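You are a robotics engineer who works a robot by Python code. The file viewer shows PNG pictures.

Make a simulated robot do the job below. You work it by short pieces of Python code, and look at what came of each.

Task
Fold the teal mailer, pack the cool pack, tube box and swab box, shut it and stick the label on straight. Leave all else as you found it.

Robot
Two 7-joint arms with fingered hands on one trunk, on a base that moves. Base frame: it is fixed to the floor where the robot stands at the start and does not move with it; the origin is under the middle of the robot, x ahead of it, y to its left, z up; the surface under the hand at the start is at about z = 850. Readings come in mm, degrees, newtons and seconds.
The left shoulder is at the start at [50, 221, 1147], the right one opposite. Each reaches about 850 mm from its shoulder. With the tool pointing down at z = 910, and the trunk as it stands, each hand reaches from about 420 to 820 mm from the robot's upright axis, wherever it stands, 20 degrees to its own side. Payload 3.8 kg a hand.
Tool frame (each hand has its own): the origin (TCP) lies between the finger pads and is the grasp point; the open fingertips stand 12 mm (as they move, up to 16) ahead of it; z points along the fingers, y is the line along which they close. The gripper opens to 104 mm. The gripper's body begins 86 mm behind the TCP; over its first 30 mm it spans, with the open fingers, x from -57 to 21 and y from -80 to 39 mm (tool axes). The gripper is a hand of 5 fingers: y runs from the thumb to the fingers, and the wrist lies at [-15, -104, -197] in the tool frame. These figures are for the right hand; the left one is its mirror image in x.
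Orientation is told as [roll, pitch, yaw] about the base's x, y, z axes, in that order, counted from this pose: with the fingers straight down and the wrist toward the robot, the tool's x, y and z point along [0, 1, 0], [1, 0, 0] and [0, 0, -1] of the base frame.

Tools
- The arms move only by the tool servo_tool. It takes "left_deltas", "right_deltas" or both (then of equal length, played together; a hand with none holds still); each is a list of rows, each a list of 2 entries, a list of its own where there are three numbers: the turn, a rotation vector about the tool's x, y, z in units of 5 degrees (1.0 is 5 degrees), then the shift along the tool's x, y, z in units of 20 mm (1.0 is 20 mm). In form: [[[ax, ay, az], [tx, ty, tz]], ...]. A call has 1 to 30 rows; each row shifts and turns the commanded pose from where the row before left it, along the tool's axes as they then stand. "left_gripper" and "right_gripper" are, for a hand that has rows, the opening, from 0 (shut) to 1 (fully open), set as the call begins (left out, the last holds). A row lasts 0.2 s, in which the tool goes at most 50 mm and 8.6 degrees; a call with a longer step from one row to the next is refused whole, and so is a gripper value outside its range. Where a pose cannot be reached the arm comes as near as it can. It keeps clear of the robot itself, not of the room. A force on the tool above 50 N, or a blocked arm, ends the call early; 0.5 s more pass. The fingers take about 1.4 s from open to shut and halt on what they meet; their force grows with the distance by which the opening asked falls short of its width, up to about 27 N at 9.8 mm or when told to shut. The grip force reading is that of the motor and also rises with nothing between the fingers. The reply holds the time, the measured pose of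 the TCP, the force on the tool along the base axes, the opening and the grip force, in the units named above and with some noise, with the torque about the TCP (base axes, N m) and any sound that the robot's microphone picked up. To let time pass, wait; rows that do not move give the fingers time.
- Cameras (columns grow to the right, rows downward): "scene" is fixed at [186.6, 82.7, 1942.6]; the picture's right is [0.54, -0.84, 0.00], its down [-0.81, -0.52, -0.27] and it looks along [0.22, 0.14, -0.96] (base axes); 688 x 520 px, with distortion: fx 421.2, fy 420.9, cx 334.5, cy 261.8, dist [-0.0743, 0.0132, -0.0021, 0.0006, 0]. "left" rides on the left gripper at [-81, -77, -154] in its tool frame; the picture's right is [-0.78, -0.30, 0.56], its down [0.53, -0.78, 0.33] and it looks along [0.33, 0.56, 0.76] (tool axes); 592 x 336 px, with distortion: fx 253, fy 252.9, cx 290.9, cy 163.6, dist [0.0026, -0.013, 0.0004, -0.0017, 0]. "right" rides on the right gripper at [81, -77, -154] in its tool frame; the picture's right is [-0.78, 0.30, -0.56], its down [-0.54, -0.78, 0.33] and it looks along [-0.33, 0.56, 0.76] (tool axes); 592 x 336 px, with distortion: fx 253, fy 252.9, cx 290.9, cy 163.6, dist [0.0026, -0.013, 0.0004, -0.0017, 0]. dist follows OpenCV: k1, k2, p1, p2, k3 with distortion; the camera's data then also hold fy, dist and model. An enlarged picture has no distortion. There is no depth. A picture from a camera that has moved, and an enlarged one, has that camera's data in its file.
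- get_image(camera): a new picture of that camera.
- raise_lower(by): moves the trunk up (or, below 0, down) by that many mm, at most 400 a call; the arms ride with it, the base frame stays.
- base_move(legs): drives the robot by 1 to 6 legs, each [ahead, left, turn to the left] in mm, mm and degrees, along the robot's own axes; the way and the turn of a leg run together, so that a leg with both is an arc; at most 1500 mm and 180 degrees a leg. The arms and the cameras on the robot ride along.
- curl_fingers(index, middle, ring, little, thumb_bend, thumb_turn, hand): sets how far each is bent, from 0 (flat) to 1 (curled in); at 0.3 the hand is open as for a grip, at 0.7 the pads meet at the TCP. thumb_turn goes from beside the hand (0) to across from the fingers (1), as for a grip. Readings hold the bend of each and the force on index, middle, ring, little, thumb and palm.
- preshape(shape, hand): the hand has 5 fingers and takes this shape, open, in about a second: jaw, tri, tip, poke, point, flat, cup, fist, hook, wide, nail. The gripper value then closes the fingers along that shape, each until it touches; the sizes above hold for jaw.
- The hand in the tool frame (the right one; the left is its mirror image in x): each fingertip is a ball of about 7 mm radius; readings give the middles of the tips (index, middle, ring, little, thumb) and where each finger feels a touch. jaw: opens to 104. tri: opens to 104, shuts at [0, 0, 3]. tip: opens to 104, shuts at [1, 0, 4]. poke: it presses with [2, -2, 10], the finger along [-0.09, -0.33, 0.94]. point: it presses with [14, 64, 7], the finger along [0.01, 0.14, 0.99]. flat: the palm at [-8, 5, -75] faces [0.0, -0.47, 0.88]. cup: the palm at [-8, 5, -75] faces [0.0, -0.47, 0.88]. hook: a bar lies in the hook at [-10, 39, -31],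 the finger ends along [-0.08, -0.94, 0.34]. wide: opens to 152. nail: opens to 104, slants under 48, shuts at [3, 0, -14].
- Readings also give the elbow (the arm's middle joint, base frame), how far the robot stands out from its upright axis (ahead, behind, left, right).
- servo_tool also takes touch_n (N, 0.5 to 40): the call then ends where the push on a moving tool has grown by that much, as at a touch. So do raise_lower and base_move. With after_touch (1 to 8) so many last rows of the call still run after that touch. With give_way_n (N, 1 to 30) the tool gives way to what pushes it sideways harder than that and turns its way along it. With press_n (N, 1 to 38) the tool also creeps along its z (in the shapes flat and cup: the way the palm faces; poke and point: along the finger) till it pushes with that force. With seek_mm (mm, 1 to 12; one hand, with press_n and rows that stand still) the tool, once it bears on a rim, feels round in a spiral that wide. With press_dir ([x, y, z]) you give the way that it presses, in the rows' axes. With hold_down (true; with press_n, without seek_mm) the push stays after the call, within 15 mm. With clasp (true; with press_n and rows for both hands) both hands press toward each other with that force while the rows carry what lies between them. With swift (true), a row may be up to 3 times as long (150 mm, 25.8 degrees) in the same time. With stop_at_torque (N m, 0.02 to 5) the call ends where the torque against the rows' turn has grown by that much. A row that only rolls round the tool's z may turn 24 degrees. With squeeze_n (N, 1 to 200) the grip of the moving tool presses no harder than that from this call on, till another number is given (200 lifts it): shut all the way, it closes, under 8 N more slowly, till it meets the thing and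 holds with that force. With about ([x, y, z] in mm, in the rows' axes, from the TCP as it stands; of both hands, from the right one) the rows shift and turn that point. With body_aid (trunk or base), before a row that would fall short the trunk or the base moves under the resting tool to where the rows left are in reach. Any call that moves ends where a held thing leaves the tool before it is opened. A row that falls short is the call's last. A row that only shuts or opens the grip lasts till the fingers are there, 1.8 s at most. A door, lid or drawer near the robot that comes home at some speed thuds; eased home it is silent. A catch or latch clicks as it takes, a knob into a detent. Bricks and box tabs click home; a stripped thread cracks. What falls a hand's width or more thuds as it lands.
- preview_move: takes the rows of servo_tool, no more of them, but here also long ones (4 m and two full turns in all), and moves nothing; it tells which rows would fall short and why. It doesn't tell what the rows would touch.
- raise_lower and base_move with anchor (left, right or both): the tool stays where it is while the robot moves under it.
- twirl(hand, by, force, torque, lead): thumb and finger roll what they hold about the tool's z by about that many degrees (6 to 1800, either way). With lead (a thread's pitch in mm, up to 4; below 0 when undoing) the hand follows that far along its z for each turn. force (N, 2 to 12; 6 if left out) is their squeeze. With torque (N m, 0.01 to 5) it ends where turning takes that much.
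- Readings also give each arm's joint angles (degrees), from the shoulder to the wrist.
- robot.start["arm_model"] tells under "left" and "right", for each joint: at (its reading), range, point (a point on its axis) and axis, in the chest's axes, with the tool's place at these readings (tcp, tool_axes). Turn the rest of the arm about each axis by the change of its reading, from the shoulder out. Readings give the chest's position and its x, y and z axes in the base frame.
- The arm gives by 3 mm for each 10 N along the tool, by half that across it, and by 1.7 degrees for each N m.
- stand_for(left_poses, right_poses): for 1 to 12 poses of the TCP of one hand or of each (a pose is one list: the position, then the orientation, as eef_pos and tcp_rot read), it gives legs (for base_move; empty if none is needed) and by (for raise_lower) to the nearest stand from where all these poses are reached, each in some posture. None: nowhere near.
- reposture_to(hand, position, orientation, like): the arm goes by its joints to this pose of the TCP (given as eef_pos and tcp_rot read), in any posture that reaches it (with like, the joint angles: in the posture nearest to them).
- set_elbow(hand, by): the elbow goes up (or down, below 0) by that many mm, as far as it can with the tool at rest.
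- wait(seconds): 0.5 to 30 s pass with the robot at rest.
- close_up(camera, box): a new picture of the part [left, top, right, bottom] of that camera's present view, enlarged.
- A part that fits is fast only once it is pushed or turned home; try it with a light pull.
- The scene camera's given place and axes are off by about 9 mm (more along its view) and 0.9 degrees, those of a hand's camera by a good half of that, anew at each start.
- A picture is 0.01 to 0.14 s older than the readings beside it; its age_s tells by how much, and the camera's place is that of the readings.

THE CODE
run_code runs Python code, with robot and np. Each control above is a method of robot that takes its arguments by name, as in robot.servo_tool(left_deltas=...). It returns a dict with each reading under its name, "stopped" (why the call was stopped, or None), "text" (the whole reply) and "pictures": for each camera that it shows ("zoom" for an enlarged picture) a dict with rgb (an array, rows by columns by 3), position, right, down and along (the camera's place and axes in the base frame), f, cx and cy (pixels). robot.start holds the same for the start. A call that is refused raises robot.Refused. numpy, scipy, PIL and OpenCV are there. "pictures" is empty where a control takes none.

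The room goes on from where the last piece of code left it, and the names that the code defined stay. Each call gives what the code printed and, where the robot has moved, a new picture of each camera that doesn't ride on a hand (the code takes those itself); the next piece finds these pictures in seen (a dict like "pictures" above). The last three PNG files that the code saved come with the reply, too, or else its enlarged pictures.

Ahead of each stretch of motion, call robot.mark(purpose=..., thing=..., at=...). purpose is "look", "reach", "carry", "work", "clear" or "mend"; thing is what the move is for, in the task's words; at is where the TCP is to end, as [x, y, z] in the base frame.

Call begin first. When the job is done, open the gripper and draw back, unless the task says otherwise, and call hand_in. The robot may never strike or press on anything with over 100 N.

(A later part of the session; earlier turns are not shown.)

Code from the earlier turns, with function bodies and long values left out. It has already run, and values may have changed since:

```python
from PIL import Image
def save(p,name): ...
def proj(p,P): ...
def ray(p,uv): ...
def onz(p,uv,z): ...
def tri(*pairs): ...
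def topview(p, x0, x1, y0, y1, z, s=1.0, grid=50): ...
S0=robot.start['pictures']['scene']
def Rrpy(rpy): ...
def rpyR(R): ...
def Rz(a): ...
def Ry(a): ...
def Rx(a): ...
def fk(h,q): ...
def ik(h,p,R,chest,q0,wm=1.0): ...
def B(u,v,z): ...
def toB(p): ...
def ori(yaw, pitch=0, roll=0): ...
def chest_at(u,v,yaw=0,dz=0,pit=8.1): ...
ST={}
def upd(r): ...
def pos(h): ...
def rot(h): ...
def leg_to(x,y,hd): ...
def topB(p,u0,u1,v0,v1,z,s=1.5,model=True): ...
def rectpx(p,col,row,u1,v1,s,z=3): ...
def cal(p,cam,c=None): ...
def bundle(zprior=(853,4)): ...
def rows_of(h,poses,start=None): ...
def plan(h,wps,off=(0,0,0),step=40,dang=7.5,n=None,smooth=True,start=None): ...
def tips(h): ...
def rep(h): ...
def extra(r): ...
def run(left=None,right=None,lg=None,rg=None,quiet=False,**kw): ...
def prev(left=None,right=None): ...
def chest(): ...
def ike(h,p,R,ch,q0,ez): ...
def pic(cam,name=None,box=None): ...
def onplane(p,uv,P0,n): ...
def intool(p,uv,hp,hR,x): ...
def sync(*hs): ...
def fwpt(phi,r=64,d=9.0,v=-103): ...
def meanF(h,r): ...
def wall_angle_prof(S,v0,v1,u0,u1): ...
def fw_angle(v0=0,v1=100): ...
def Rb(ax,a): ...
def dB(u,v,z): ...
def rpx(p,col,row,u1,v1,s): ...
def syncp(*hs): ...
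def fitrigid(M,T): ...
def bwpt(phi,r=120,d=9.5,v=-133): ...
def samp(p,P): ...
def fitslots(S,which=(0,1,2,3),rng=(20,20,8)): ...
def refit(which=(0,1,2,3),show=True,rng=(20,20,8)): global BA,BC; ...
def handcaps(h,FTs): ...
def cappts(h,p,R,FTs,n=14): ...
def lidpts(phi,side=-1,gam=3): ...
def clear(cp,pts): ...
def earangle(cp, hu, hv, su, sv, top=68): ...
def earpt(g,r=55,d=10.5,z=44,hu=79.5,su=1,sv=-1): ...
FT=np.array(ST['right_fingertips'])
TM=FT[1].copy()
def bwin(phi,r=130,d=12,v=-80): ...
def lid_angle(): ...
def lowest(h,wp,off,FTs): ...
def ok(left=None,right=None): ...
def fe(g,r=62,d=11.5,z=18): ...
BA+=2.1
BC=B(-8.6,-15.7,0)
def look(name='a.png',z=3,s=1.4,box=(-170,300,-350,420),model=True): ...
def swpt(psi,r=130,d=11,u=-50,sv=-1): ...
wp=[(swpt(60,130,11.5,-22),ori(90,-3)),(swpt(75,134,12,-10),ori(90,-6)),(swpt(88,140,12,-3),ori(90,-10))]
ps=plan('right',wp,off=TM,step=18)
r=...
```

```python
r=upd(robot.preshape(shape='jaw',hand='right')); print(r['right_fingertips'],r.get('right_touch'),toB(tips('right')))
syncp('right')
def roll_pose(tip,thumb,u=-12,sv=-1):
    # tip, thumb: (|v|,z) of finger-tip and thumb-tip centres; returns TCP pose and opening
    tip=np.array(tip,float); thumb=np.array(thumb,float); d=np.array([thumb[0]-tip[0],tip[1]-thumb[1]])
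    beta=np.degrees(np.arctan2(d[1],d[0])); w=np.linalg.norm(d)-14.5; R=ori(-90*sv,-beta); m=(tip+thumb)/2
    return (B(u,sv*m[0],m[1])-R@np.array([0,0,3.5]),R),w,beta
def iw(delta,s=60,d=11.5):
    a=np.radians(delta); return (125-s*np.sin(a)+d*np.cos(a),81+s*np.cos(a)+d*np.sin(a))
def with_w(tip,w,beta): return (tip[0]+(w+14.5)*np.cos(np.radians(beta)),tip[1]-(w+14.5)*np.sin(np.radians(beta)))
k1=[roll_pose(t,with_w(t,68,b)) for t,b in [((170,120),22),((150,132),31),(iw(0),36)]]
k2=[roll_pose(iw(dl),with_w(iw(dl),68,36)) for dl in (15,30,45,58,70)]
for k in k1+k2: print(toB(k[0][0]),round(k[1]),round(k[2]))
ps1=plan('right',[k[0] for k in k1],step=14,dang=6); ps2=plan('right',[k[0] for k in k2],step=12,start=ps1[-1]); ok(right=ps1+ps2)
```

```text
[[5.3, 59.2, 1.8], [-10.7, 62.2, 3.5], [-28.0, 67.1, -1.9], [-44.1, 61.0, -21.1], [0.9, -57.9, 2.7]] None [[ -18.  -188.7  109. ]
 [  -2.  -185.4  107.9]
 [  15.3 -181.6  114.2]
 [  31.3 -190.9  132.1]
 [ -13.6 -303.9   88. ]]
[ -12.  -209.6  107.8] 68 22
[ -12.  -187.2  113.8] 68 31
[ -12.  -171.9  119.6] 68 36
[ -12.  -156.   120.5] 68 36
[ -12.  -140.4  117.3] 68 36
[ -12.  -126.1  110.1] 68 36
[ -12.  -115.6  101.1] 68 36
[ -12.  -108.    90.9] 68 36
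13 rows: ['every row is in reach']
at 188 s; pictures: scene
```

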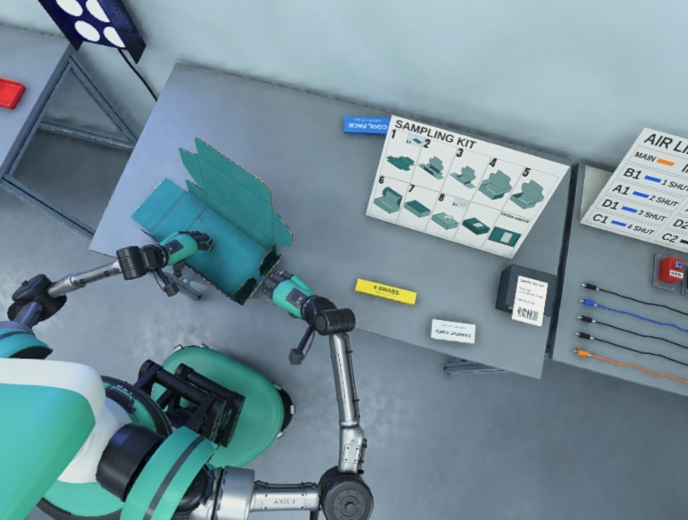

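```python
robot.mark(purpose='work',thing='right side wall, rolled over the ears',at=[float(x) for x in B(-12,-123,28)])
n2=3; print(len(ps1),len(ps2))
r=run(right=ps1+ps2[:n2]+[ps2[n2-1]],rg=68/104); print(r.get('right_touch'),meanF('right',r),toB(tips('right')),meanF('left',r))
Z=pic('right','r.png'); S=pic('scene','b.png',[205,220,315,315]); S=look()
```

```text
6 7
right t 191.0 tcpB [ -12.3 -138.1  118.9] err [-0.3  2.3  1.6] rot [ -0.4 -35.8  87.3] F(B) [-0.  -1.8 -0.2] w 68.6 ff [1.8, 0.3, 0.0, 0.0, 0.1, 0.0] q [ 54.  61. -51. 107. 132. -47. -66.]
  >> right joints allow a turn about the tool's z of: [30.0, -140.0]
[[10.3, 43.6, 12.4], None, None, None, None] [-0.  -1.8 -0.2] [[ -18.7 -102.6  138.6]
 [  -1.7 -102.3  139.5]
 [  14.3 -103.8  143.7]
 [  28.9 -111.1  154.5]
 [ -12.2 -170.7   92.7]] [-3.9  1.6 20.8]
at 192 s; pictures: scene, r.png, b.png, a.png
```

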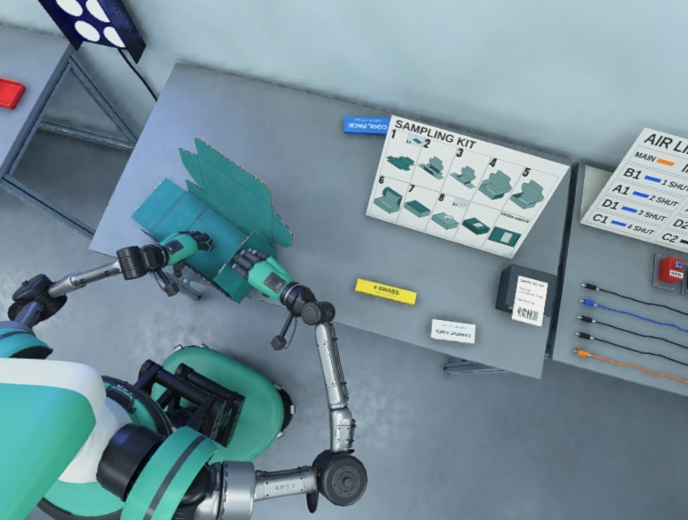

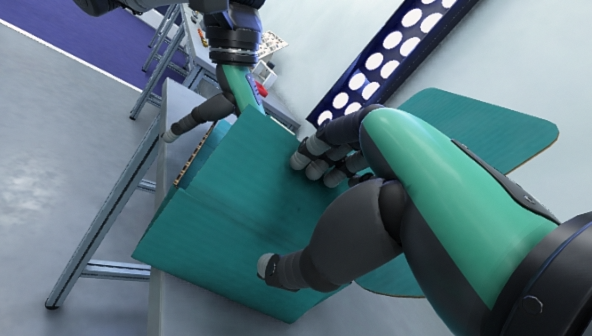

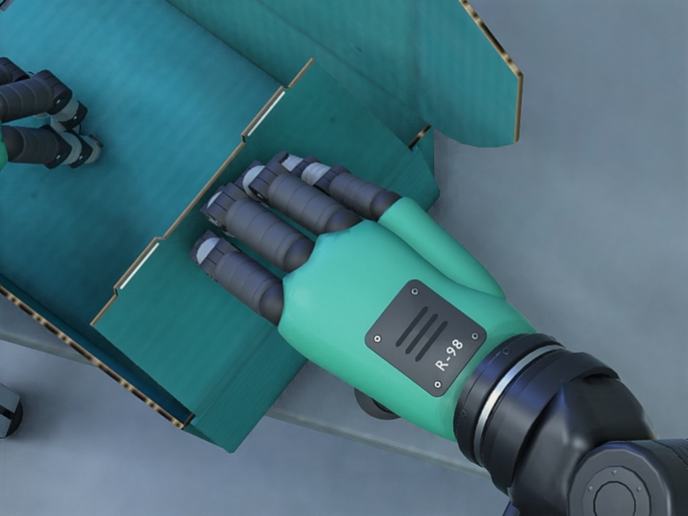

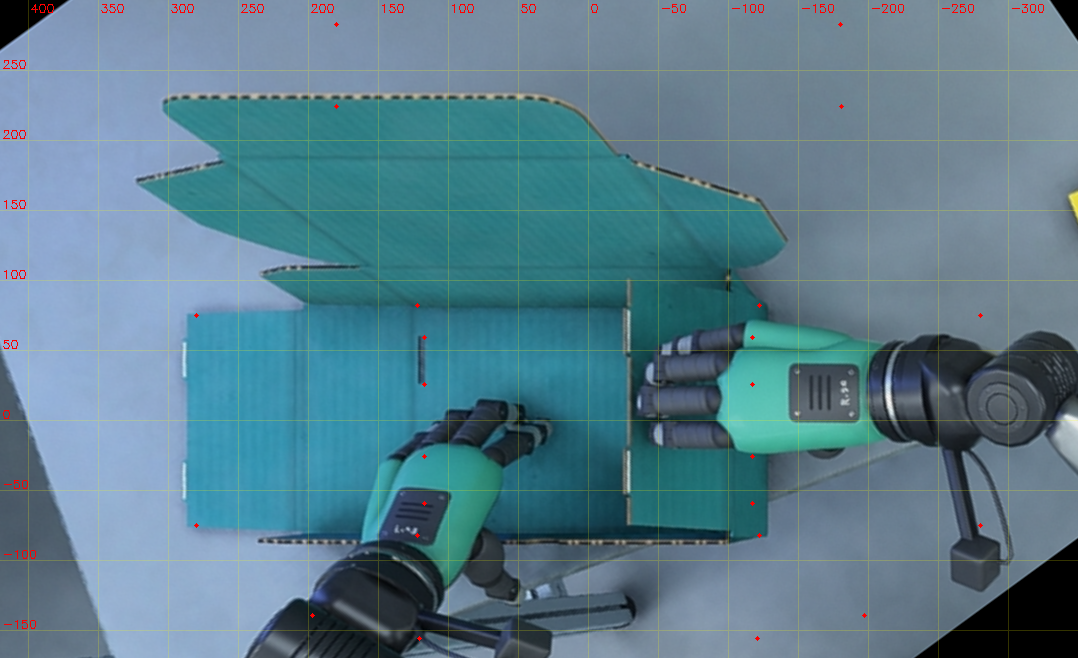

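```python
syncp('right')
k2=[roll_pose(iw(dl),with_w(iw(dl),68,36)) for dl in (45,58)]+[roll_pose(iw(70,60,11),(137.5,63)),roll_pose(iw(90,60,10.5),(137,55))]
for k in k2: print(toB(k[0][0]),round(k[1]),round(k[2]))
ps=plan('right',[k[0] for k in k2],step=11,dang=5)
if ok(right=ps):
    r=run(right=ps+[ps[-1]]); print(r.get('right_touch'),meanF('right',r),toB(tips('right')),meanF('left',r))
    Z=pic('right','r.png'); S=pic('scene','b.png',[205,220,315,315]); L=pic('left','l.png')
```

```text
[ -12.  -126.1  110.1] 68 36
[ -12.  -115.6  101.1] 68 36
[ -12.  -107.    90.2] 67 37
[ -12.  -102.6   76.4] 66 27
6 rows: ['every row is in reach']
right t 196.3 tcpB [ -10.8 -102.7   75.1] err [ 1.2 -0.1 -1.3] rot [ -0.2 -27.1  86.7] F(B) [-0.1 -0.5  1.5] w 69.4 ff [0.2, 1.8, 0.1, 0.1, 0.0, 0.1] q [ 62.  55. -62. 106. 117. -44. -54.]
  >> right joints allow a turn about the tool's z of: [20.0, -150.0]
[None, [-9.1, 42.1, 11.5], None, None, None] [-0.1 -0.5  1.5] [[ -16.9  -63.9   90.1]
 [   0.1  -63.    91. ]
 [  16.2  -65.3   94.4]
 [  30.8  -71.   106.1]
 [ -11.1 -138.9   54.1]] [-4.5  1.4 20.3]
at 198 s; pictures: scene, r.png, b.png, l.png
```

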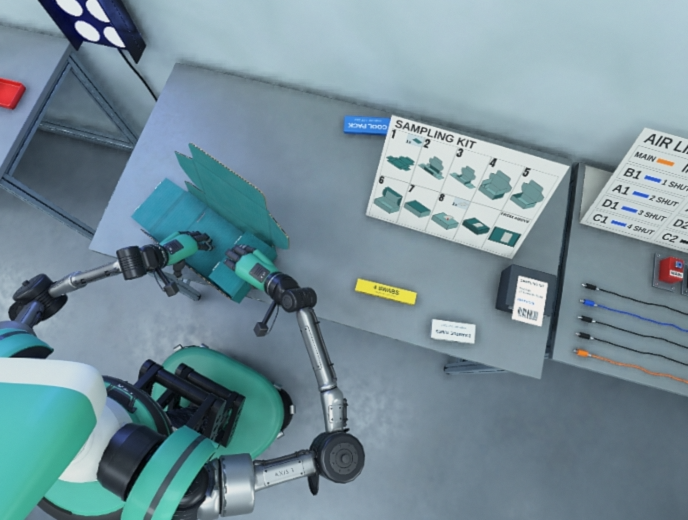

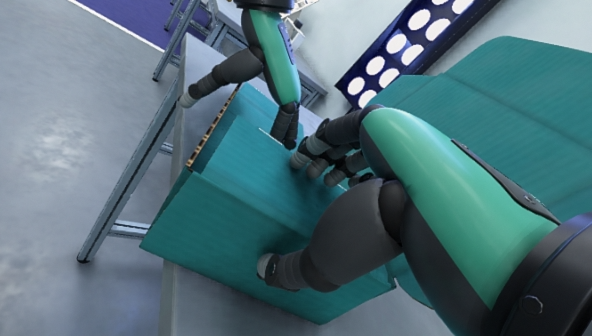

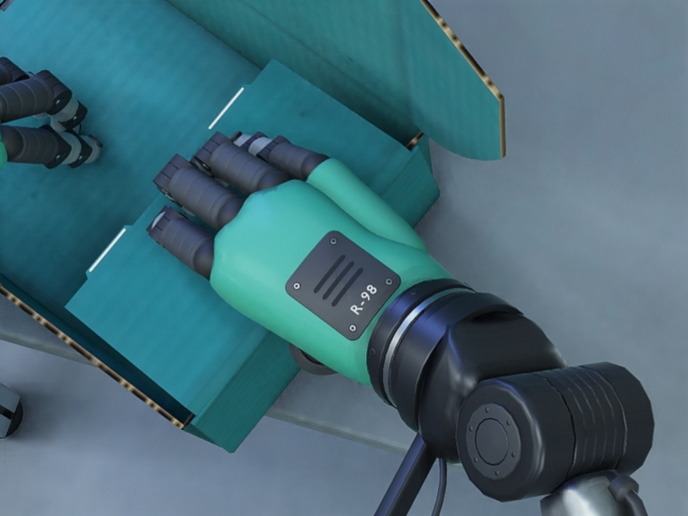

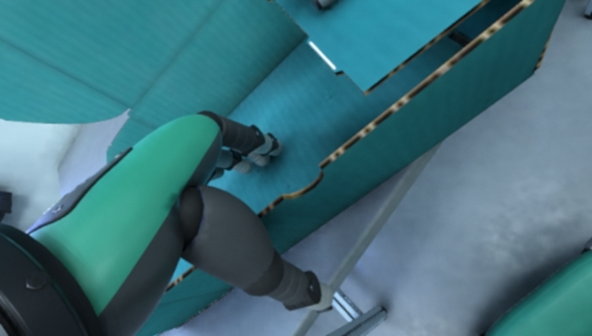

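```python
syncp('right')
ks=[roll_pose(iw(112,57,10.5),(136.5,47)),roll_pose(iw(136,57,10),(136.5,38)),roll_pose(iw(154,57,10),(136.5,31)),roll_pose(iw(166,56,10),(136.5,28))]
for k in ks: print(toB(k[0][0]),round(k[1]),round(k[2]))
ws=[None]+[k[1] for k in ks]
for i,k in enumerate(ks[:3]):
    ps=plan('right',[k[0]],step=12,dang=5)
    r=run(right=ps,rg=None if ws[i] is None else ws[i]/104); print(r.get('right_touch'),toB(tips('right'))[[1,4]])
    if r['stopped'] or np.linalg.norm(r['right_ft_force'])>10: break
Z=pic('right','r.png'); S=pic('scene','b.png',[205,220,315,315]); L=pic('left','l.png')
```

```text
[ -12.  -103.4   61.5] 57 18
[ -12.  -107.9   45.9] 44 9
[ -12.  -114.    36.1] 31 4
[ -12.  -119.2   32. ] 20 2
right t 200.6 tcpB [ -12.2 -106.6   61.8] err [-0.2 -3.1  0.3] rot [ -0.3 -18.1  86.6] F(B) [0.6 0.2 1. ] w 69.7 ff [0.4, 1.5, 0.0, 0.0, 0.1, 0.1] q [ 68.  54. -67. 106. 108. -48. -44.]
  >> right joints allow a turn about the tool's z of: [180.0, -150.0]
[[6.5, 38.6, 8.8], [-11.1, 40.7, 11.6], None, None, None] [[  -1.5  -66.9   70.2]
 [ -12.5 -145.6   46.7]]
right t 201.7 tcpB [ -11.3 -108.4   47.2] err [ 0.7 -0.5  1.3] rot [-0.1 -8.9 86.7] F(B) [-0.2  2.8  1.2] w 57.2 ff [1.3, 0.6, 0.5, 0.1, 0.0, 0.1] q [ 73.  50. -71. 105. 100. -54. -36.]
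  >> right joints allow a turn about the tool's z of: [180.0, -150.0]
[[5.9, 34.2, 7.2], [-10.7, 33.9, 8.0], [-26.8, 30.6, 4.8], None, None] [[   0.1  -70.3   49.2]
 [ -11.5 -139.8   39.1]]
right t 202.6 tcpB [ -12.9 -114.5   37.8] err [-0.9 -0.5  1.7] rot [-0.2 -4.1 86.9] F(B) [0.7 1.5 1.4] w 48.1 ff [1.4, 0.6, 0.6, 0.0, 0.1, 0.1] q [ 74.  49. -73. 104.  96. -57. -33.]
  >> right joints allow a turn about the tool's z of: [180.0, -150.0]
[[6.1, 28.0, 6.7], [-11.8, 29.7, 8.4], [-28.1, 25.9, 2.8], None, None] [[  -2.2  -80.    36.3]
 [ -13.1 -140.    33.2]]
at 204 s; pictures: scene, r.png, b.png, l.png
```

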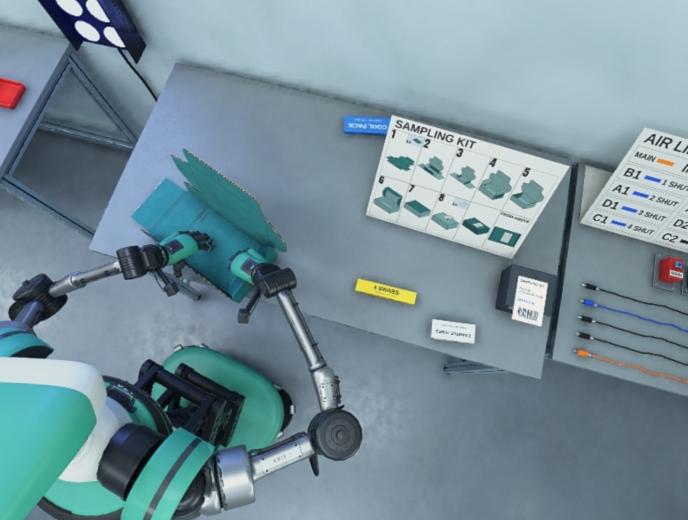

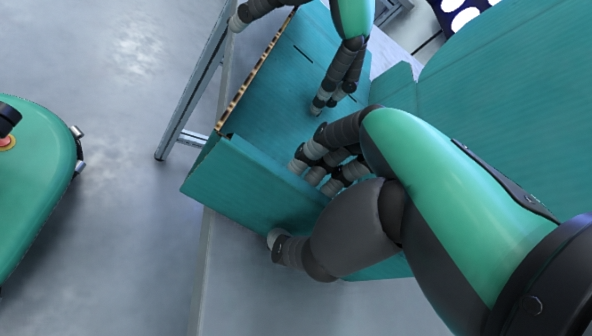

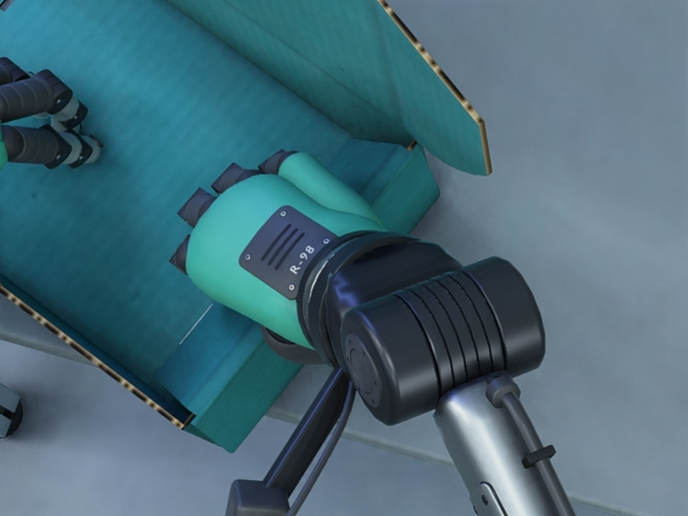

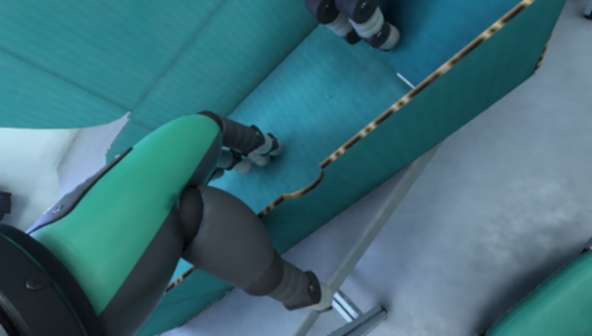

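```python
r=run(right=plan('right',[ks[3][0]],n=1),rg=ks[2][1]/104); print(r.get('right_touch'),toB(tips('right'))[[1,4]])
fin=(B(-12,-123.3,28),ori(90,0))
r=run(right=plan('right',[fin],n=1)+[fin]*4,rg=0.0,squeeze_n=22); print(r.get('right_touch'),toB(tips('right')),r['right_gripper_force']); print(r['text'])
Z=pic('right','r.png'); S=pic('scene','b.png',[205,220,315,315]); L=pic('left','l.png',[340,0,592,143])
```

```text
right t 206.5 tcpB [ -12.1 -119.6   32.8] err [-0.1 -0.3  0.8] rot [-0.4 -1.7 87. ] F(B) [0.3 2.7 0.2] w 38.6 ff [1.2, 0.5, 0.6, 0.0, 0.1, 0.0] q [ 75.  49. -73. 104.  94. -58. -32.]
  >> right joints allow a turn about the tool's z of: [180.0, -150.0]
[[6.6, 22.6, 6.0], [-10.8, 21.7, 6.1], [-26.6, 19.8, 2.9], None, None] [[  -0.9  -92.1   30.3]
 [ -13.4 -141.8   30.3]]
right t 207.8 tcpB [ -12.8 -121.3   32.2] err [-0.8  2.   4.2] rot [-0.6 -0.7 87. ] F(B) [1.3 4.5 5.4] w 25.5 ff [12.1, 6.3, 2.0, 0.1, 15.5, 0.0] q [ 77.  49. -75. 104.  95. -59. -32.]
  >> right joints allow a turn about the tool's z of: [180.0, -150.0]
[[4.6, 18.3, 4.8], [-10.3, 17.5, 5.1], [-28.3, 15.4, 0.7], None, [1.2, -8.2, 0.9]] [[ -18.2  -98.6   28.7]
 [  -1.4  -99.1   29.3]
 [  14.8 -100.1   32.3]
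 [  29.8 -102.4   44.9]
 [ -14.7 -133.    30.7]] 21.7
time: 207.8
left_eef_pos: [231.4, 567.6, 866.4]
left_tcp_rot: [0.4, 2.9, -8.8]
left_ft_force: [-3.0, 0.1, 20.9]
left_mean force: [-3.14, 0.73, 20.46]
left_still pressing with: 20
left_moment: [-0.01, -1.27, 0.03]
left_grip_width: 97.6
left_gripper_force: 0.0
left_shape: jaw
left_bend: [0.3, 0.3, 0.3, 0.3, 0.35, 0.97]
left_finger forces: [0.0, 21.0, 0.0, 0.1, 0.0, 0.0]
left_fingertips: [[-5.7, 58.6, 2.9], [11.8, 58.1, 4.2], [28.1, 58.6, -0.2], [43.0, 56.6, -19.3], [0.0, -58.9, 0.9]]
left_touch: [-, [7.8, 61.7, 11.4], -, -, -]
left_joint angles: [35.9, 36.0, -38.6, 125.7, 29.2, -90.2, 36.3]
left_elbow: [-70.2, 813.6, 938.9]
right_eef_pos: [272.5, 404.1, 882.2]
right_tcp_rot: [-0.6, -0.7, 87.0]
right_ft_force: [1.5, 4.4, 5.4]
right_mean force: [1.04, 3.88, 4.95]
right_moment: [0.16, 0.04, 0.06]
right_grip_width: 25.5
right_gripper_force: 21.7
right_shape: jaw
right_bend: [0.59, 0.59, 0.6, 0.63, 0.62, 1.0]
right_finger forces: [12.1, 6.3, 2.0, 0.1, 15.5, 0.0]
right_fingertips: [[5.4, 22.7, 3.7], [-11.4, 22.2, 3.3], [-27.7, 21.2, 0.4], [-42.8, 19.0, -12.0], [1.9, -11.7, 1.3]]
right_touch: [[4.6, 18.3, 4.8], [-10.3, 17.5, 5.1], [-28.3, 15.4, 0.7], -, [1.2, -8.2, 0.9]]
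right_joint angles: [76.6, 48.9, -75.1, 104.2, 94.6, -58.6, -32.0]
right_elbow: [91.9, 24.8, 1072.0]
right joints allow a turn about the tool's z of: [180.0, -150.0]
trunk travel left (down, up): [-224.0, 233.0]
robot x, y, heading: [-206.3, 414.2, 6.9]
stands out: [539.0, 391.0, 451.0, 495.0]
chest position: [-197.5, 415.0, 1151.0]
chest axes: [[0.9831, 0.1188, -0.1394], [-0.12, 0.9928, -0.0004], [0.1383, 0.0171, 0.9902]]
at 209 s; pictures: scene, r.png, b.png, l.png
```

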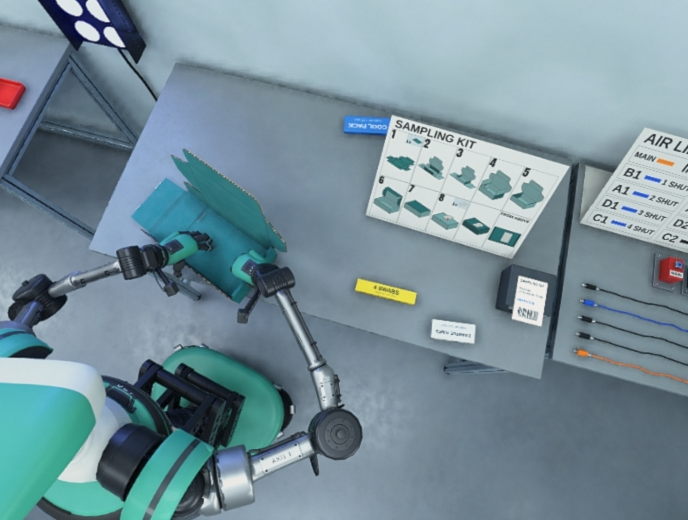

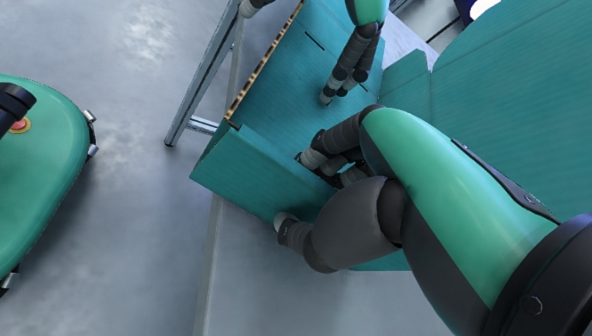

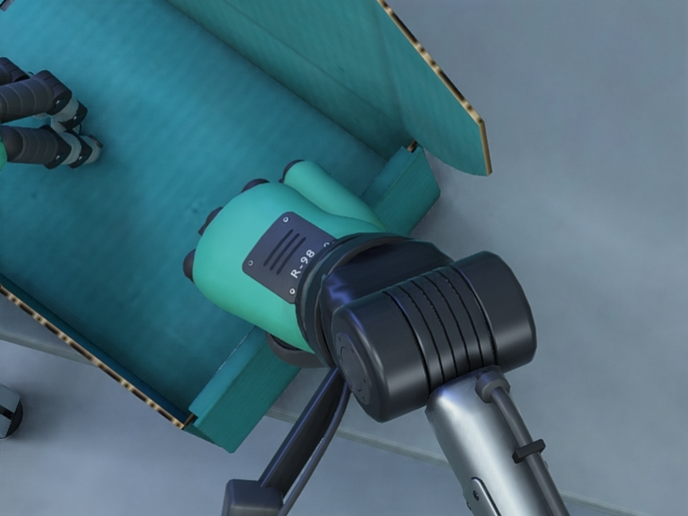

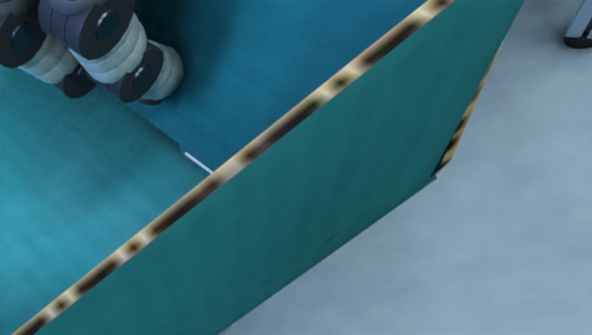

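```python
r=run(right=[fin]*5,rg=0.0,squeeze_n=200); print(r.get('right_touch'),toB(tips('right'))[[0,1,4]],r['right_gripper_force'])
L=pic('left','l.png',[340,0,592,143])
```

```text
right t 212.2 tcpB [ -12. -123.   32.] err [-0.   0.3  4. ] rot [-0.6 -0.6 86.9] F(B) [2.4 1.9 5.2] w 22.8 ff [13.1, 7.6, 1.2, 0.2, 19.5, 0.1] q [ 77.  49. -75. 104.  94. -59. -32.]
  >> right joints allow a turn about the tool's z of: [180.0, -150.0]
[[6.4, 15.6, 3.6], [-11.1, 14.7, 3.7], [-27.5, 13.8, 0.8], None, [1.0, -6.3, 1.5]] [[ -17.8 -104.2   29.1]
 [  -0.7 -103.8   29.5]
 [ -13.6 -133.9   30.6]] 27.1
at 213 s; pictures: scene, l.png
```

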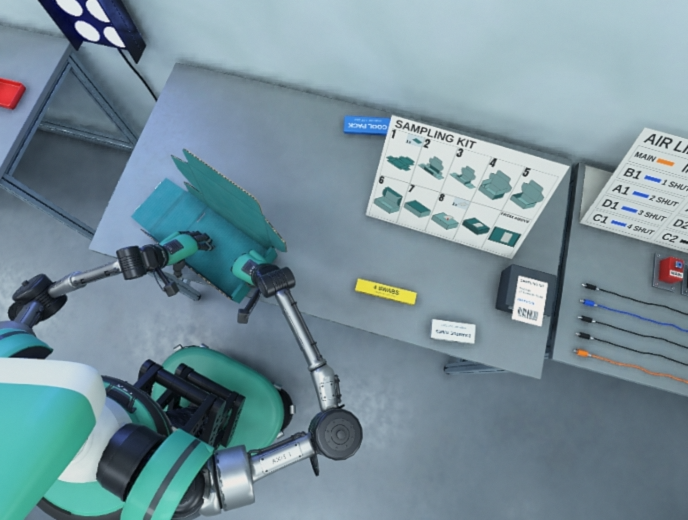

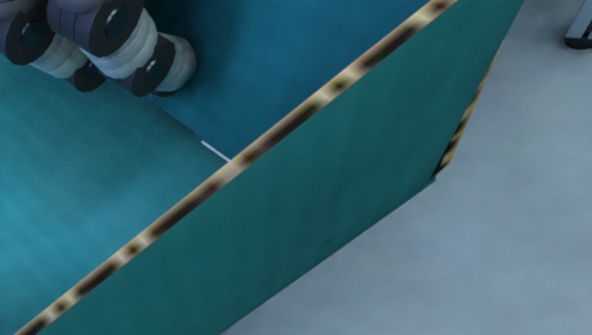

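```python
ps=[(B(-12,-123.5,z),ori(90,0)) for z in (22,16,13)]+[(B(-12,-124,16),ori(90,-3)),(B(-12,-124,19),ori(90,-6))]
r=run(right=ps+[ps[-1]]*3); print(r.get('right_touch'),toB(tips('right'))[[0,1,4]],r['right_gripper_force'],meanF('left',r))
L=pic('left','l.png',[340,0,592,143]); Z=pic('right','r.png')
```

```text
right t 216.6 tcpB [ -12.3 -124.5   30.6] err [-0.3 -0.5 11.6] rot [-0.9 -6.3 87.1] F(B) [-0.1 -5.8 19.4] w 19.1 ff [11.6, 6.5, 1.3, 1.5, 26.1, 0.1] q [ 73.  52. -73. 105.  98. -54. -38.]
  >> right joints allow a turn about the tool's z of: [180.0, -150.0]
[[4.9, 11.1, 3.6], [-10.1, 11.3, 2.7], [-27.1, 10.8, -0.1], [-42.4, 10.8, -12.0], [0.9, -4.8, 0.4]] [[ -18.3 -109.3   29.5]
 [  -2.1 -109.6   29.5]
 [ -14.3 -133.8   29.4]] 26.8 [-2.2  2.2 21.1]
at 217 s; pictures: scene, l.png, r.png
```

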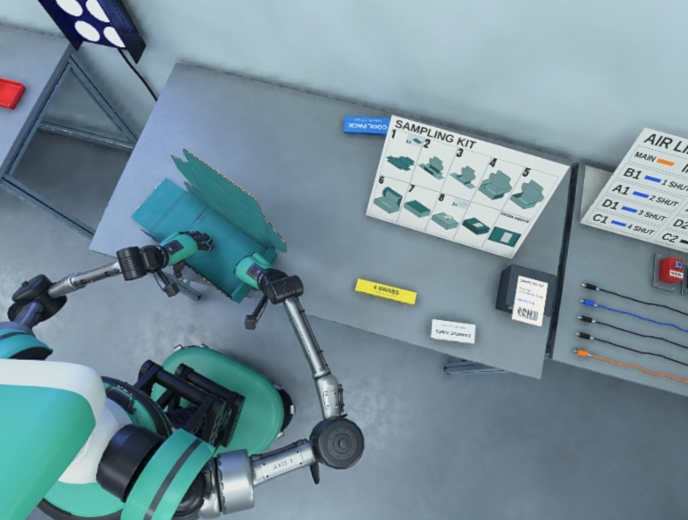

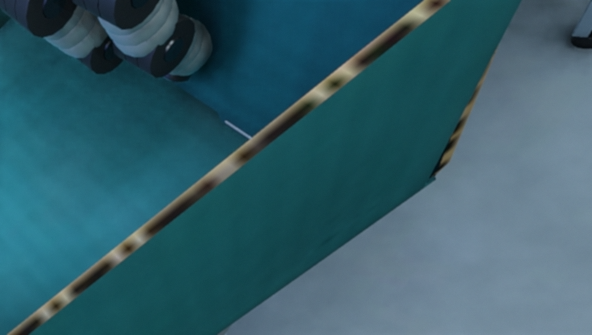

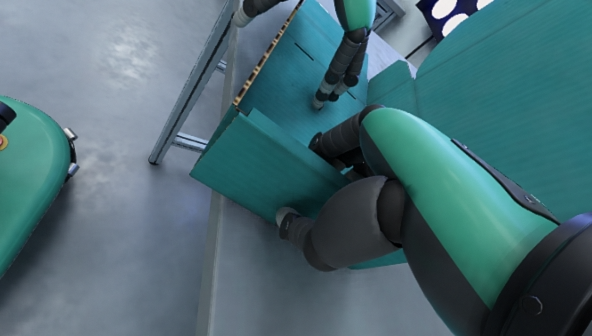

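```python
ps=[(B(-12,-124.5,z),ori(90,b)) for z,b in ((25,-7),(30,-8),(32,-9))]
r=run(right=ps+[ps[-1]]*3); print(r.get('right_touch'),toB(tips('right'))[[0,1,4]],r['right_gripper_force'],meanF('left',r))
L=pic('left','l.png',[380,10,500,78]); Z=pic('right','r.png')
```

```text
right t 221.2 tcpB [ -12.2 -127.1   31.3] err [-0.2 -2.6 -0.7] rot [-0.1 -8.4 87.2] F(B) [ 1.8 -5.7 -0.2] w 12.2 ff [9.8, 4.5, 1.5, 2.5, 24.2, 0.1] q [ 71.  53. -71. 105. 101. -53. -40.]
  >> right joints allow a turn about the tool's z of: [180.0, -150.0]
[[5.7, 8.3, 2.1], [-11.0, 8.0, 2.0], [-28.0, 8.1, -1.2], [-41.3, 9.7, -13.6], [1.2, -1.8, 1.8]] [[ -18.7 -114.4   30.3]
 [  -2.1 -114.5   29.7]
 [ -13.2 -133.3   30.3]] 26.9 [-1.   2.1 20. ]
at 222 s; pictures: scene, l.png, r.png
```

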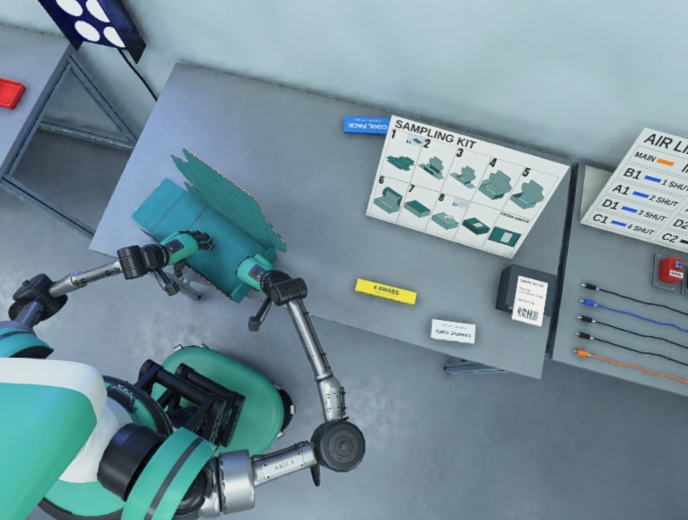

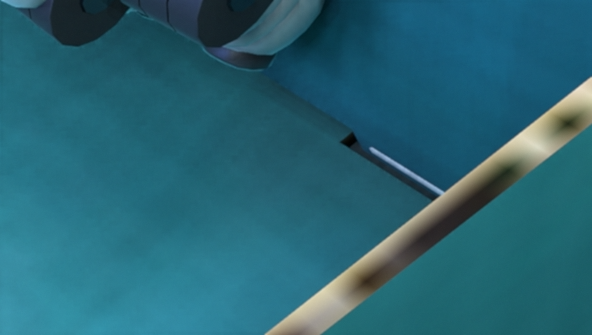

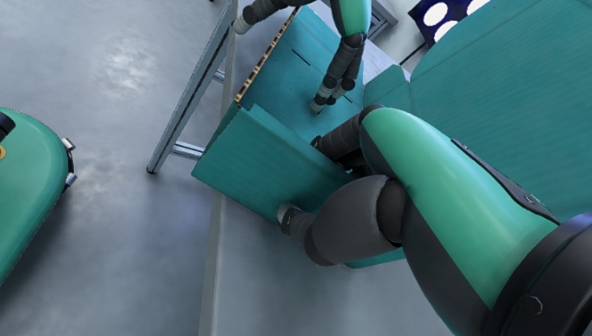

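```python
import inspect
S=pic('scene','a.png'); L=pic('left','b.png'); R_=pic('right','c.png')
print({k:v for k,v in ST.items() if k not in('pictures','text')})
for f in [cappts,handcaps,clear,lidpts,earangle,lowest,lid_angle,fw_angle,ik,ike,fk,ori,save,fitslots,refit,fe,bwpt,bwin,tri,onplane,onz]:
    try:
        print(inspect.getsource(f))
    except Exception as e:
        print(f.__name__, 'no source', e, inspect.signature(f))
```

```text
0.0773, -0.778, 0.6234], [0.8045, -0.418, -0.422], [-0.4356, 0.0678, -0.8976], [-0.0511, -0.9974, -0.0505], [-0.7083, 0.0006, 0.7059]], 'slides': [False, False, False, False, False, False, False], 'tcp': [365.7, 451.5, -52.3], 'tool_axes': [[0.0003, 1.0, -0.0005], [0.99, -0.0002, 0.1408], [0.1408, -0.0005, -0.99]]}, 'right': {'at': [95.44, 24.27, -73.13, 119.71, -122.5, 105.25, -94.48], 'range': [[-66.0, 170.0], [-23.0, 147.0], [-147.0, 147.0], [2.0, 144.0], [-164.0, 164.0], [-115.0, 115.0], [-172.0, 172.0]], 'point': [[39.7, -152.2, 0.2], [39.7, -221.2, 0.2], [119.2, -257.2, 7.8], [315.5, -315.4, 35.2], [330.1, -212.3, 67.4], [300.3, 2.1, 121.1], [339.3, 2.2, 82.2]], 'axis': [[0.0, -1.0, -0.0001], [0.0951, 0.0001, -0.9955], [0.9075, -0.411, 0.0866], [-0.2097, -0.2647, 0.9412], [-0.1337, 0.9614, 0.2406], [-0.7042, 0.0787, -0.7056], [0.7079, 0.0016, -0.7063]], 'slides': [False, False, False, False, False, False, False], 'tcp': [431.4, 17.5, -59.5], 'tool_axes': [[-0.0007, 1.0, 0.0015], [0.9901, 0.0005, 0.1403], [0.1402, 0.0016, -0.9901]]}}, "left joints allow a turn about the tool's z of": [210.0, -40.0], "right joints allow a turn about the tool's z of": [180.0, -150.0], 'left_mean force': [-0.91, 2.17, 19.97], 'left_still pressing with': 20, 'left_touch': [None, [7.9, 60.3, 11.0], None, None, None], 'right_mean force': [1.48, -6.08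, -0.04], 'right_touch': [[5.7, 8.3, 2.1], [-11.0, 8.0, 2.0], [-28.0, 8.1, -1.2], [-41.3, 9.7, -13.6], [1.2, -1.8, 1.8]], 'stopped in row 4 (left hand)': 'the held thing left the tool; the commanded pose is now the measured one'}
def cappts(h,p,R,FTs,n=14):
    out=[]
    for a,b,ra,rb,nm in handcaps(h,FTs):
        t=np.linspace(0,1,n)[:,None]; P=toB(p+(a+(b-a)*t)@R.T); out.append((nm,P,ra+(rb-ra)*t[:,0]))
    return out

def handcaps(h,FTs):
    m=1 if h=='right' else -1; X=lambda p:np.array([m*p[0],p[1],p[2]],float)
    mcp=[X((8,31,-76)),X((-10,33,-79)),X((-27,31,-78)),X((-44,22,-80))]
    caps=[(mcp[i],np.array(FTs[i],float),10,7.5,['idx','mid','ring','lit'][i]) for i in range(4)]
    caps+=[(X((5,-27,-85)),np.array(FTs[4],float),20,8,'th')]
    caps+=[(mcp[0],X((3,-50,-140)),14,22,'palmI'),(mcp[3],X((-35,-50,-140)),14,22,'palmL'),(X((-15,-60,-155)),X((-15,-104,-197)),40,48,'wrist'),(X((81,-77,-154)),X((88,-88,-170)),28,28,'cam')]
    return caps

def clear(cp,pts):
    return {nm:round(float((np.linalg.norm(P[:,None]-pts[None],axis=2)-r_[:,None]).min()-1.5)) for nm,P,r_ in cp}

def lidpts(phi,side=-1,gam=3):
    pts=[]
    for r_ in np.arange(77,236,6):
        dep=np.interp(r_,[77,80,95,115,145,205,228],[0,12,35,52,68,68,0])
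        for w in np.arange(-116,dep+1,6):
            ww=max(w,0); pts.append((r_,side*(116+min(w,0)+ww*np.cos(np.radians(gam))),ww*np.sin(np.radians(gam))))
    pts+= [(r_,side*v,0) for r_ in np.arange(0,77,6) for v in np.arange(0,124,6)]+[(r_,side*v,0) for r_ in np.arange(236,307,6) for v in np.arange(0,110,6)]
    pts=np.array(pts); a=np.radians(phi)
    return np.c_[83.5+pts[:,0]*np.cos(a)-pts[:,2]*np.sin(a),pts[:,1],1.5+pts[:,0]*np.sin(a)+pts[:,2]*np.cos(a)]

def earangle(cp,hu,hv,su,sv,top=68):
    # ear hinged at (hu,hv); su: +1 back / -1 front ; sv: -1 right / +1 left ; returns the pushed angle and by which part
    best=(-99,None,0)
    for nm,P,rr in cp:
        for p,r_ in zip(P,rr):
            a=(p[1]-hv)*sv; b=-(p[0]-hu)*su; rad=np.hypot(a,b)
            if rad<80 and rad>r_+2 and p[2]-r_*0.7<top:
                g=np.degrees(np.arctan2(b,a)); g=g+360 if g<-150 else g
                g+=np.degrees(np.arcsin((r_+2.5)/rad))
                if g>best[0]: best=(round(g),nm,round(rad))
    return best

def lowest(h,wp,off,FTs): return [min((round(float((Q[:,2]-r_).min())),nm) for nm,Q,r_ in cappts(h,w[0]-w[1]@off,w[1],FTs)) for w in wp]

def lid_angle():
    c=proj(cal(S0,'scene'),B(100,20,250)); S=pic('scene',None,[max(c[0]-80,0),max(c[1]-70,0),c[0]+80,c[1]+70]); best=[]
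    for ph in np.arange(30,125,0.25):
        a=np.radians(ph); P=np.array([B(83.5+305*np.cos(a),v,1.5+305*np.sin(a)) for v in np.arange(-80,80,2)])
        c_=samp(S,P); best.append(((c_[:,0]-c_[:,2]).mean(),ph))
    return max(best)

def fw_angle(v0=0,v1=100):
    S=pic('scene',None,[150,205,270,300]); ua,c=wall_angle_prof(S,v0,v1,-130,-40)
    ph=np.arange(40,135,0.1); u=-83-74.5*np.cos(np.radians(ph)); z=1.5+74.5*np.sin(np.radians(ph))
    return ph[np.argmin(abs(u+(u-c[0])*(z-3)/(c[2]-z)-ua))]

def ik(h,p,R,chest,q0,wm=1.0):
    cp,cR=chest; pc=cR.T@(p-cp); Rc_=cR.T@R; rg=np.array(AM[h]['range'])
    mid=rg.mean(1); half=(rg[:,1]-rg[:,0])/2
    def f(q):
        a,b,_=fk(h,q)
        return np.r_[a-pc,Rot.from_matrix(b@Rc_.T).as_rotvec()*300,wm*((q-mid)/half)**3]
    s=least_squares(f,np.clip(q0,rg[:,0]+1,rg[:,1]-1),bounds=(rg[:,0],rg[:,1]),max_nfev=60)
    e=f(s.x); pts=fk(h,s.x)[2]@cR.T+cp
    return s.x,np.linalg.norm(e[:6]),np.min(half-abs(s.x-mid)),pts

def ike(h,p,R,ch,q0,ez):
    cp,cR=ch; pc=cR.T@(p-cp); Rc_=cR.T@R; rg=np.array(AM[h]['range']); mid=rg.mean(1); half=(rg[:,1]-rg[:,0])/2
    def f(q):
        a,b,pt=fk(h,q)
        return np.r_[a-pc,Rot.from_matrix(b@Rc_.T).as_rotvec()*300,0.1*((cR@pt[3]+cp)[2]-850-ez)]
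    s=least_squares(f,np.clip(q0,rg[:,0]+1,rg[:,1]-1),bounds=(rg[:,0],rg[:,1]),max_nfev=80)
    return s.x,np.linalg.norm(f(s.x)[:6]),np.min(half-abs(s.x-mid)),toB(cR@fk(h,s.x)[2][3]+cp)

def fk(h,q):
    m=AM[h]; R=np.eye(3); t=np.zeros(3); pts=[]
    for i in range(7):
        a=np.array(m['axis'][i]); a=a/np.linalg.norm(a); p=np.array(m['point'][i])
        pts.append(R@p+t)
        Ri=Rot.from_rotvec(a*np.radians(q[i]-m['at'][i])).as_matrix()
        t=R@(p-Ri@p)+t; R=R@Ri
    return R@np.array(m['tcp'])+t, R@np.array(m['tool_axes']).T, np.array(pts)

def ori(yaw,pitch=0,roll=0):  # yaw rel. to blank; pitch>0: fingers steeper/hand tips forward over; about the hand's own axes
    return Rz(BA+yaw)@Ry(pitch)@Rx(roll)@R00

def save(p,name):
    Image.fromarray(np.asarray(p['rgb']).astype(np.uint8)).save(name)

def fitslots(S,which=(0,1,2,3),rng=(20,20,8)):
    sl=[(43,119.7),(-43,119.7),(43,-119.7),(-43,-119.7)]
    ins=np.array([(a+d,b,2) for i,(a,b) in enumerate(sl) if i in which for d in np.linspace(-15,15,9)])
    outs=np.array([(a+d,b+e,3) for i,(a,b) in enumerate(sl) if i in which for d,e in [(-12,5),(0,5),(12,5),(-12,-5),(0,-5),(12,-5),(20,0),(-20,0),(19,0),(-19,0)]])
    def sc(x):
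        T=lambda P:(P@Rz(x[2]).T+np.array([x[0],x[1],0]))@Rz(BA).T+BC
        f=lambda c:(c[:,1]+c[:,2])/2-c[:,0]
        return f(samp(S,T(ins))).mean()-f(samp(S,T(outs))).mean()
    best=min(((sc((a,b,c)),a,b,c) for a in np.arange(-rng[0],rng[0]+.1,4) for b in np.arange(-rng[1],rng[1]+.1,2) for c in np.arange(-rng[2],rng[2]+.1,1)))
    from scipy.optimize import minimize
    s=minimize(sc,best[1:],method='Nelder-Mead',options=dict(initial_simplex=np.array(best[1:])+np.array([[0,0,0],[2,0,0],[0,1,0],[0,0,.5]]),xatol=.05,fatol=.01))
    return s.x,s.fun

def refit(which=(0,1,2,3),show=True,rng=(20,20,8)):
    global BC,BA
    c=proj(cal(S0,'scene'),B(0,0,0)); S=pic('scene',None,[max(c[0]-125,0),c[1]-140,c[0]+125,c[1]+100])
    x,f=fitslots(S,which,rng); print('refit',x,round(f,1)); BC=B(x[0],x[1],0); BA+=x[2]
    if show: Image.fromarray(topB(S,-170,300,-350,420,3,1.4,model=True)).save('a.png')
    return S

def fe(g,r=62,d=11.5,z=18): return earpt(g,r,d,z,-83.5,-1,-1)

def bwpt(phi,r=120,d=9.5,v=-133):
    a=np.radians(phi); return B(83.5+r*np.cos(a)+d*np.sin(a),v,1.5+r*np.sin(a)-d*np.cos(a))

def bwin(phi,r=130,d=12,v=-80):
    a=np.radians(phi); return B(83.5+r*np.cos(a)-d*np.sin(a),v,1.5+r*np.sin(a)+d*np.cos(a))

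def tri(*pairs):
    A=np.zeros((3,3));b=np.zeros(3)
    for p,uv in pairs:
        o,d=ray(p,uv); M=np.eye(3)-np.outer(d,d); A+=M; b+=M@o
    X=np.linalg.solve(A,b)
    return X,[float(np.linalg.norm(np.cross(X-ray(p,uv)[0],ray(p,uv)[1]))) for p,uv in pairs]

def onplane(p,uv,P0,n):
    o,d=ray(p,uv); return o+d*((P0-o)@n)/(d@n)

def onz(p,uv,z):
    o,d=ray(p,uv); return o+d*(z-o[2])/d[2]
at 225 s; pictures: a.png, b.png, c.png
```

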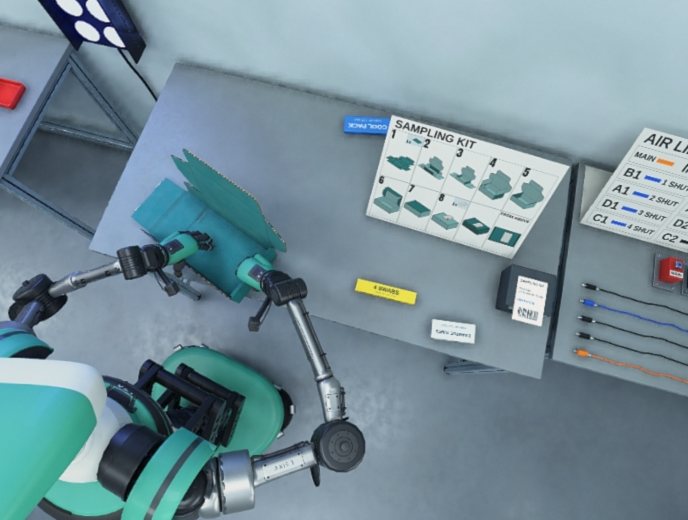

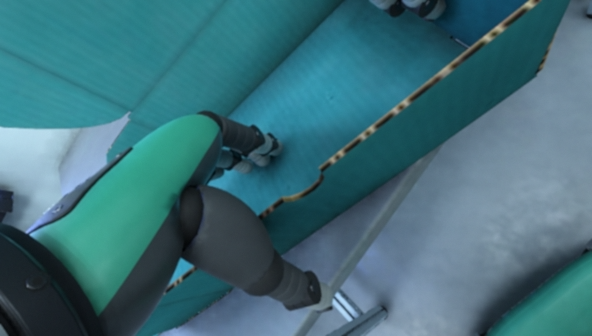

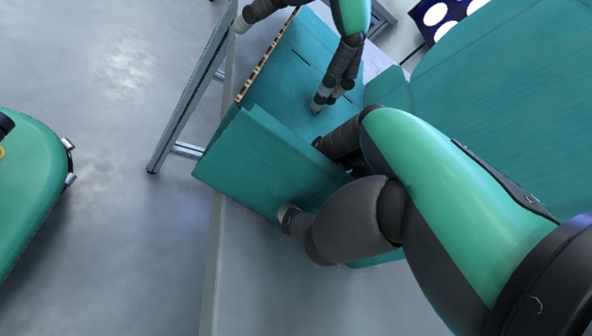

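```python
L=pic('left','a.png',[400,0,520,70]); R_=pic('right','b.png',[170,60,370,230])
print(ST['text'][:3000])
rep('left'); rep('right')
print(toB(tips('right')))
```

```text
Traceback (most recent call last):
  File "code104", line 2, in <module>
    print(ST['text'][:3000])
          ~~^^^^^^^^
KeyError: 'text'
at 227 s; pictures: a.png, b.png
```

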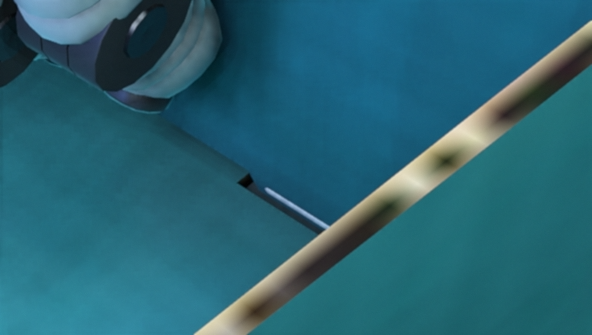

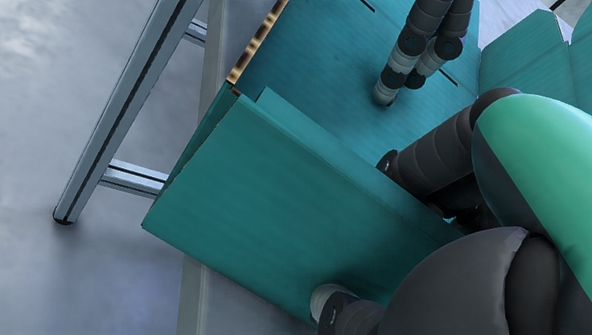

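```python
print([k for k in ST.keys()])
print(r['text'][:3000] if isinstance(r,dict) and 'text' in r else None)
rep('left'); rep('right')
print(toB(tips('right')))
```

```text
['stopped', 'time', 'left_eef_pos', 'left_tcp_rot', 'left_ft_force', 'left_moment', 'left_grip_width', 'left_gripper_force', 'left_shape', 'left_bend', 'left_finger forces', 'left_fingertips', 'left_joint angles', 'left_elbow', 'right_eef_pos', 'right_tcp_rot', 'right_ft_force', 'right_moment', 'right_grip_width', 'right_gripper_force', 'right_shape', 'right_bend', 'right_finger forces', 'right_fingertips', 'right_joint angles', 'right_elbow', 'trunk travel left (down, up)', 'robot x, y, heading', 'stands out', 'chest position', 'chest axes', 'arm_model', "left joints allow a turn about the tool's z of", "right joints allow a turn about the tool's z of", 'left_mean force', 'left_still pressing with', 'left_touch', 'right_mean force', 'right_touch', 'stopped in row 4 (left hand)']
time: 221.2
left_eef_pos: [232.7, 567.3, 868.3]
left_tcp_rot: [0.6, 2.9, -8.4]
left_ft_force: [-1.5, 2.2, 18.6]
left_mean force: [-0.91, 2.17, 19.97]
left_still pressing with: 20
left_moment: [0.01, -1.18, 0.13]
left_grip_width: 96.8
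left_gripper_force: 0.1
left_shape: jaw
left_bend: [0.3, 0.31, 0.3, 0.3, 0.35, 0.97]
left_finger forces: [0.1, 19.9, 0.0, 0.1, 0.0, 0.0]
left_fingertips: [[-5.7, 58.6, 2.9], [10.5, 58.4, 4.6], [28.1, 58.6, -0.2], [43.0, 56.6, -19.3], [0.0, -58.9, 0.9]]
left_touch: [-, [7.9, 60.3, 11.0], -, -, -]
left_joint angles: [36.0, 35.9, -38.5, 125.6, 29.1, -90.4, 36.3]
left_elbow: [-66.6, 808.9, 940.4]
right_eef_pos: [272.8, 398.3, 881.3]
right_tcp_rot: [-0.1, -8.4, 87.2]
right_ft_force: [1.5, -5.8, -0.2]
right_mean force: [1.48, -6.08, -0.04]
right_moment: [-0.1, 0.09, 0.15]
right_grip_width: 12.2
right_gripper_force: 26.9
right_shape: jaw
right_bend: [0.67, 0.67, 0.66, 0.67, 0.67, 1.0]
right_finger forces: [9.8, 4.5, 1.5, 2.5, 24.2, 0.1]
right_fingertips: [[6.4, 12.4, 2.8], [-10.2, 12.2, 3.4], [-28.4, 13.6, -0.9], [-41.6, 14.2, -12.5], [1.0, -6.3, 0.1]]
right_touch: [[5.7, 8.3, 2.1], [-11.0, 8.0, 2.0], [-28.0, 8.1, -1.2], [-41.3, 9.7, -13.6], [1.2, -1.8, 1.8]]
right_joint angles: [71.1, 52.8, -71.4, 105.1, 100.7, -53.1, -39.7]
right_elbow: [74.3, 7.8, 1067.0]
right joints allow a turn about the tool's z of: [180.0, -150.0]
trunk travel left (down, up): [-224.0, 233.0]
robot x, y, heading: [-206.4, 414.1, 6.9]
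stands out: [536.0, 391.0, 449.0, 512.0]
chest position: [-197.2, 415.1, 1151.2]
chest axes: [[0.9829, 0.1189, -0.1404], [-0.1199, 0.9928, 0.0009], [0.1395, 0.016, 0.9901]]
left t 221.2 tcpB [-61.3  39.5  18.3] err [ 0.9 -0.2  8. ] rot [ 0.6  2.9 -8.4] F(B) [-1.6  2.1 18.6] w 96.8 ff [0.1, 19.9, 0.0, 0.1, 0.0, 0.0] q [ 36.  36. -38. 126.  29. -90.  36.]
right t 221.2 tcpB [ -12.2 -127.1   31.3] err [-0.2 -2.6 -0.7] rot [-0.1 -8.4 87.2] F(B) [ 1.8 -5.7 -0.2] w 12.2 ff [9.8, 4.5, 1.5, 2.5, 24.2, 0.1] q [ 71.  53. -71. 105. 101. -53. -40.]
[[ -18.7 -114.4   30.3]
 [  -2.1 -114.5   29.7]
 [  16.1 -113.6   34.2]
 [  29.3 -114.7   45.8]
 [ -13.2 -133.3   30.3]]
at 227 s; pictures: none, as the robot has not moved
```

```python
L=pic('left',None,[435,25,485,55])
im=np.asarray(L['rgb']).astype(float); im=np.clip((im/255)**0.6*255,0,255).astype(np.uint8)
Image.fromarray(im).resize((im.shape[1]*2,im.shape[0]*2),Image.BICUBIC).save('a.png')
print(im.shape, toB(np.array(L['position'])))
for P in [(-26,-117.5,3),(-26,-122,3),(-60,-117.5,3),(-26,-118.5,7)]:
    print(P, proj(L,B(*P))*2)
c=proj(cal(S0,'scene'),B(0,-100,30)); S=pic('scene','b.png',[c[0]-55,c[1]-45,c[0]+55,c[1]+40])
```

```text
(335, 592, 3) [-140.6  -35.6  174.3]
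(-26, -117.5, 3) [321.2 308. ]
(-26, -122, 3) [451.8 200.2]
(-60, -117.5, 3) [1204.   866.9]
(-26, -118.5, 7) [343.5 197.3]
at 230 s; pictures: a.png, b.png
```

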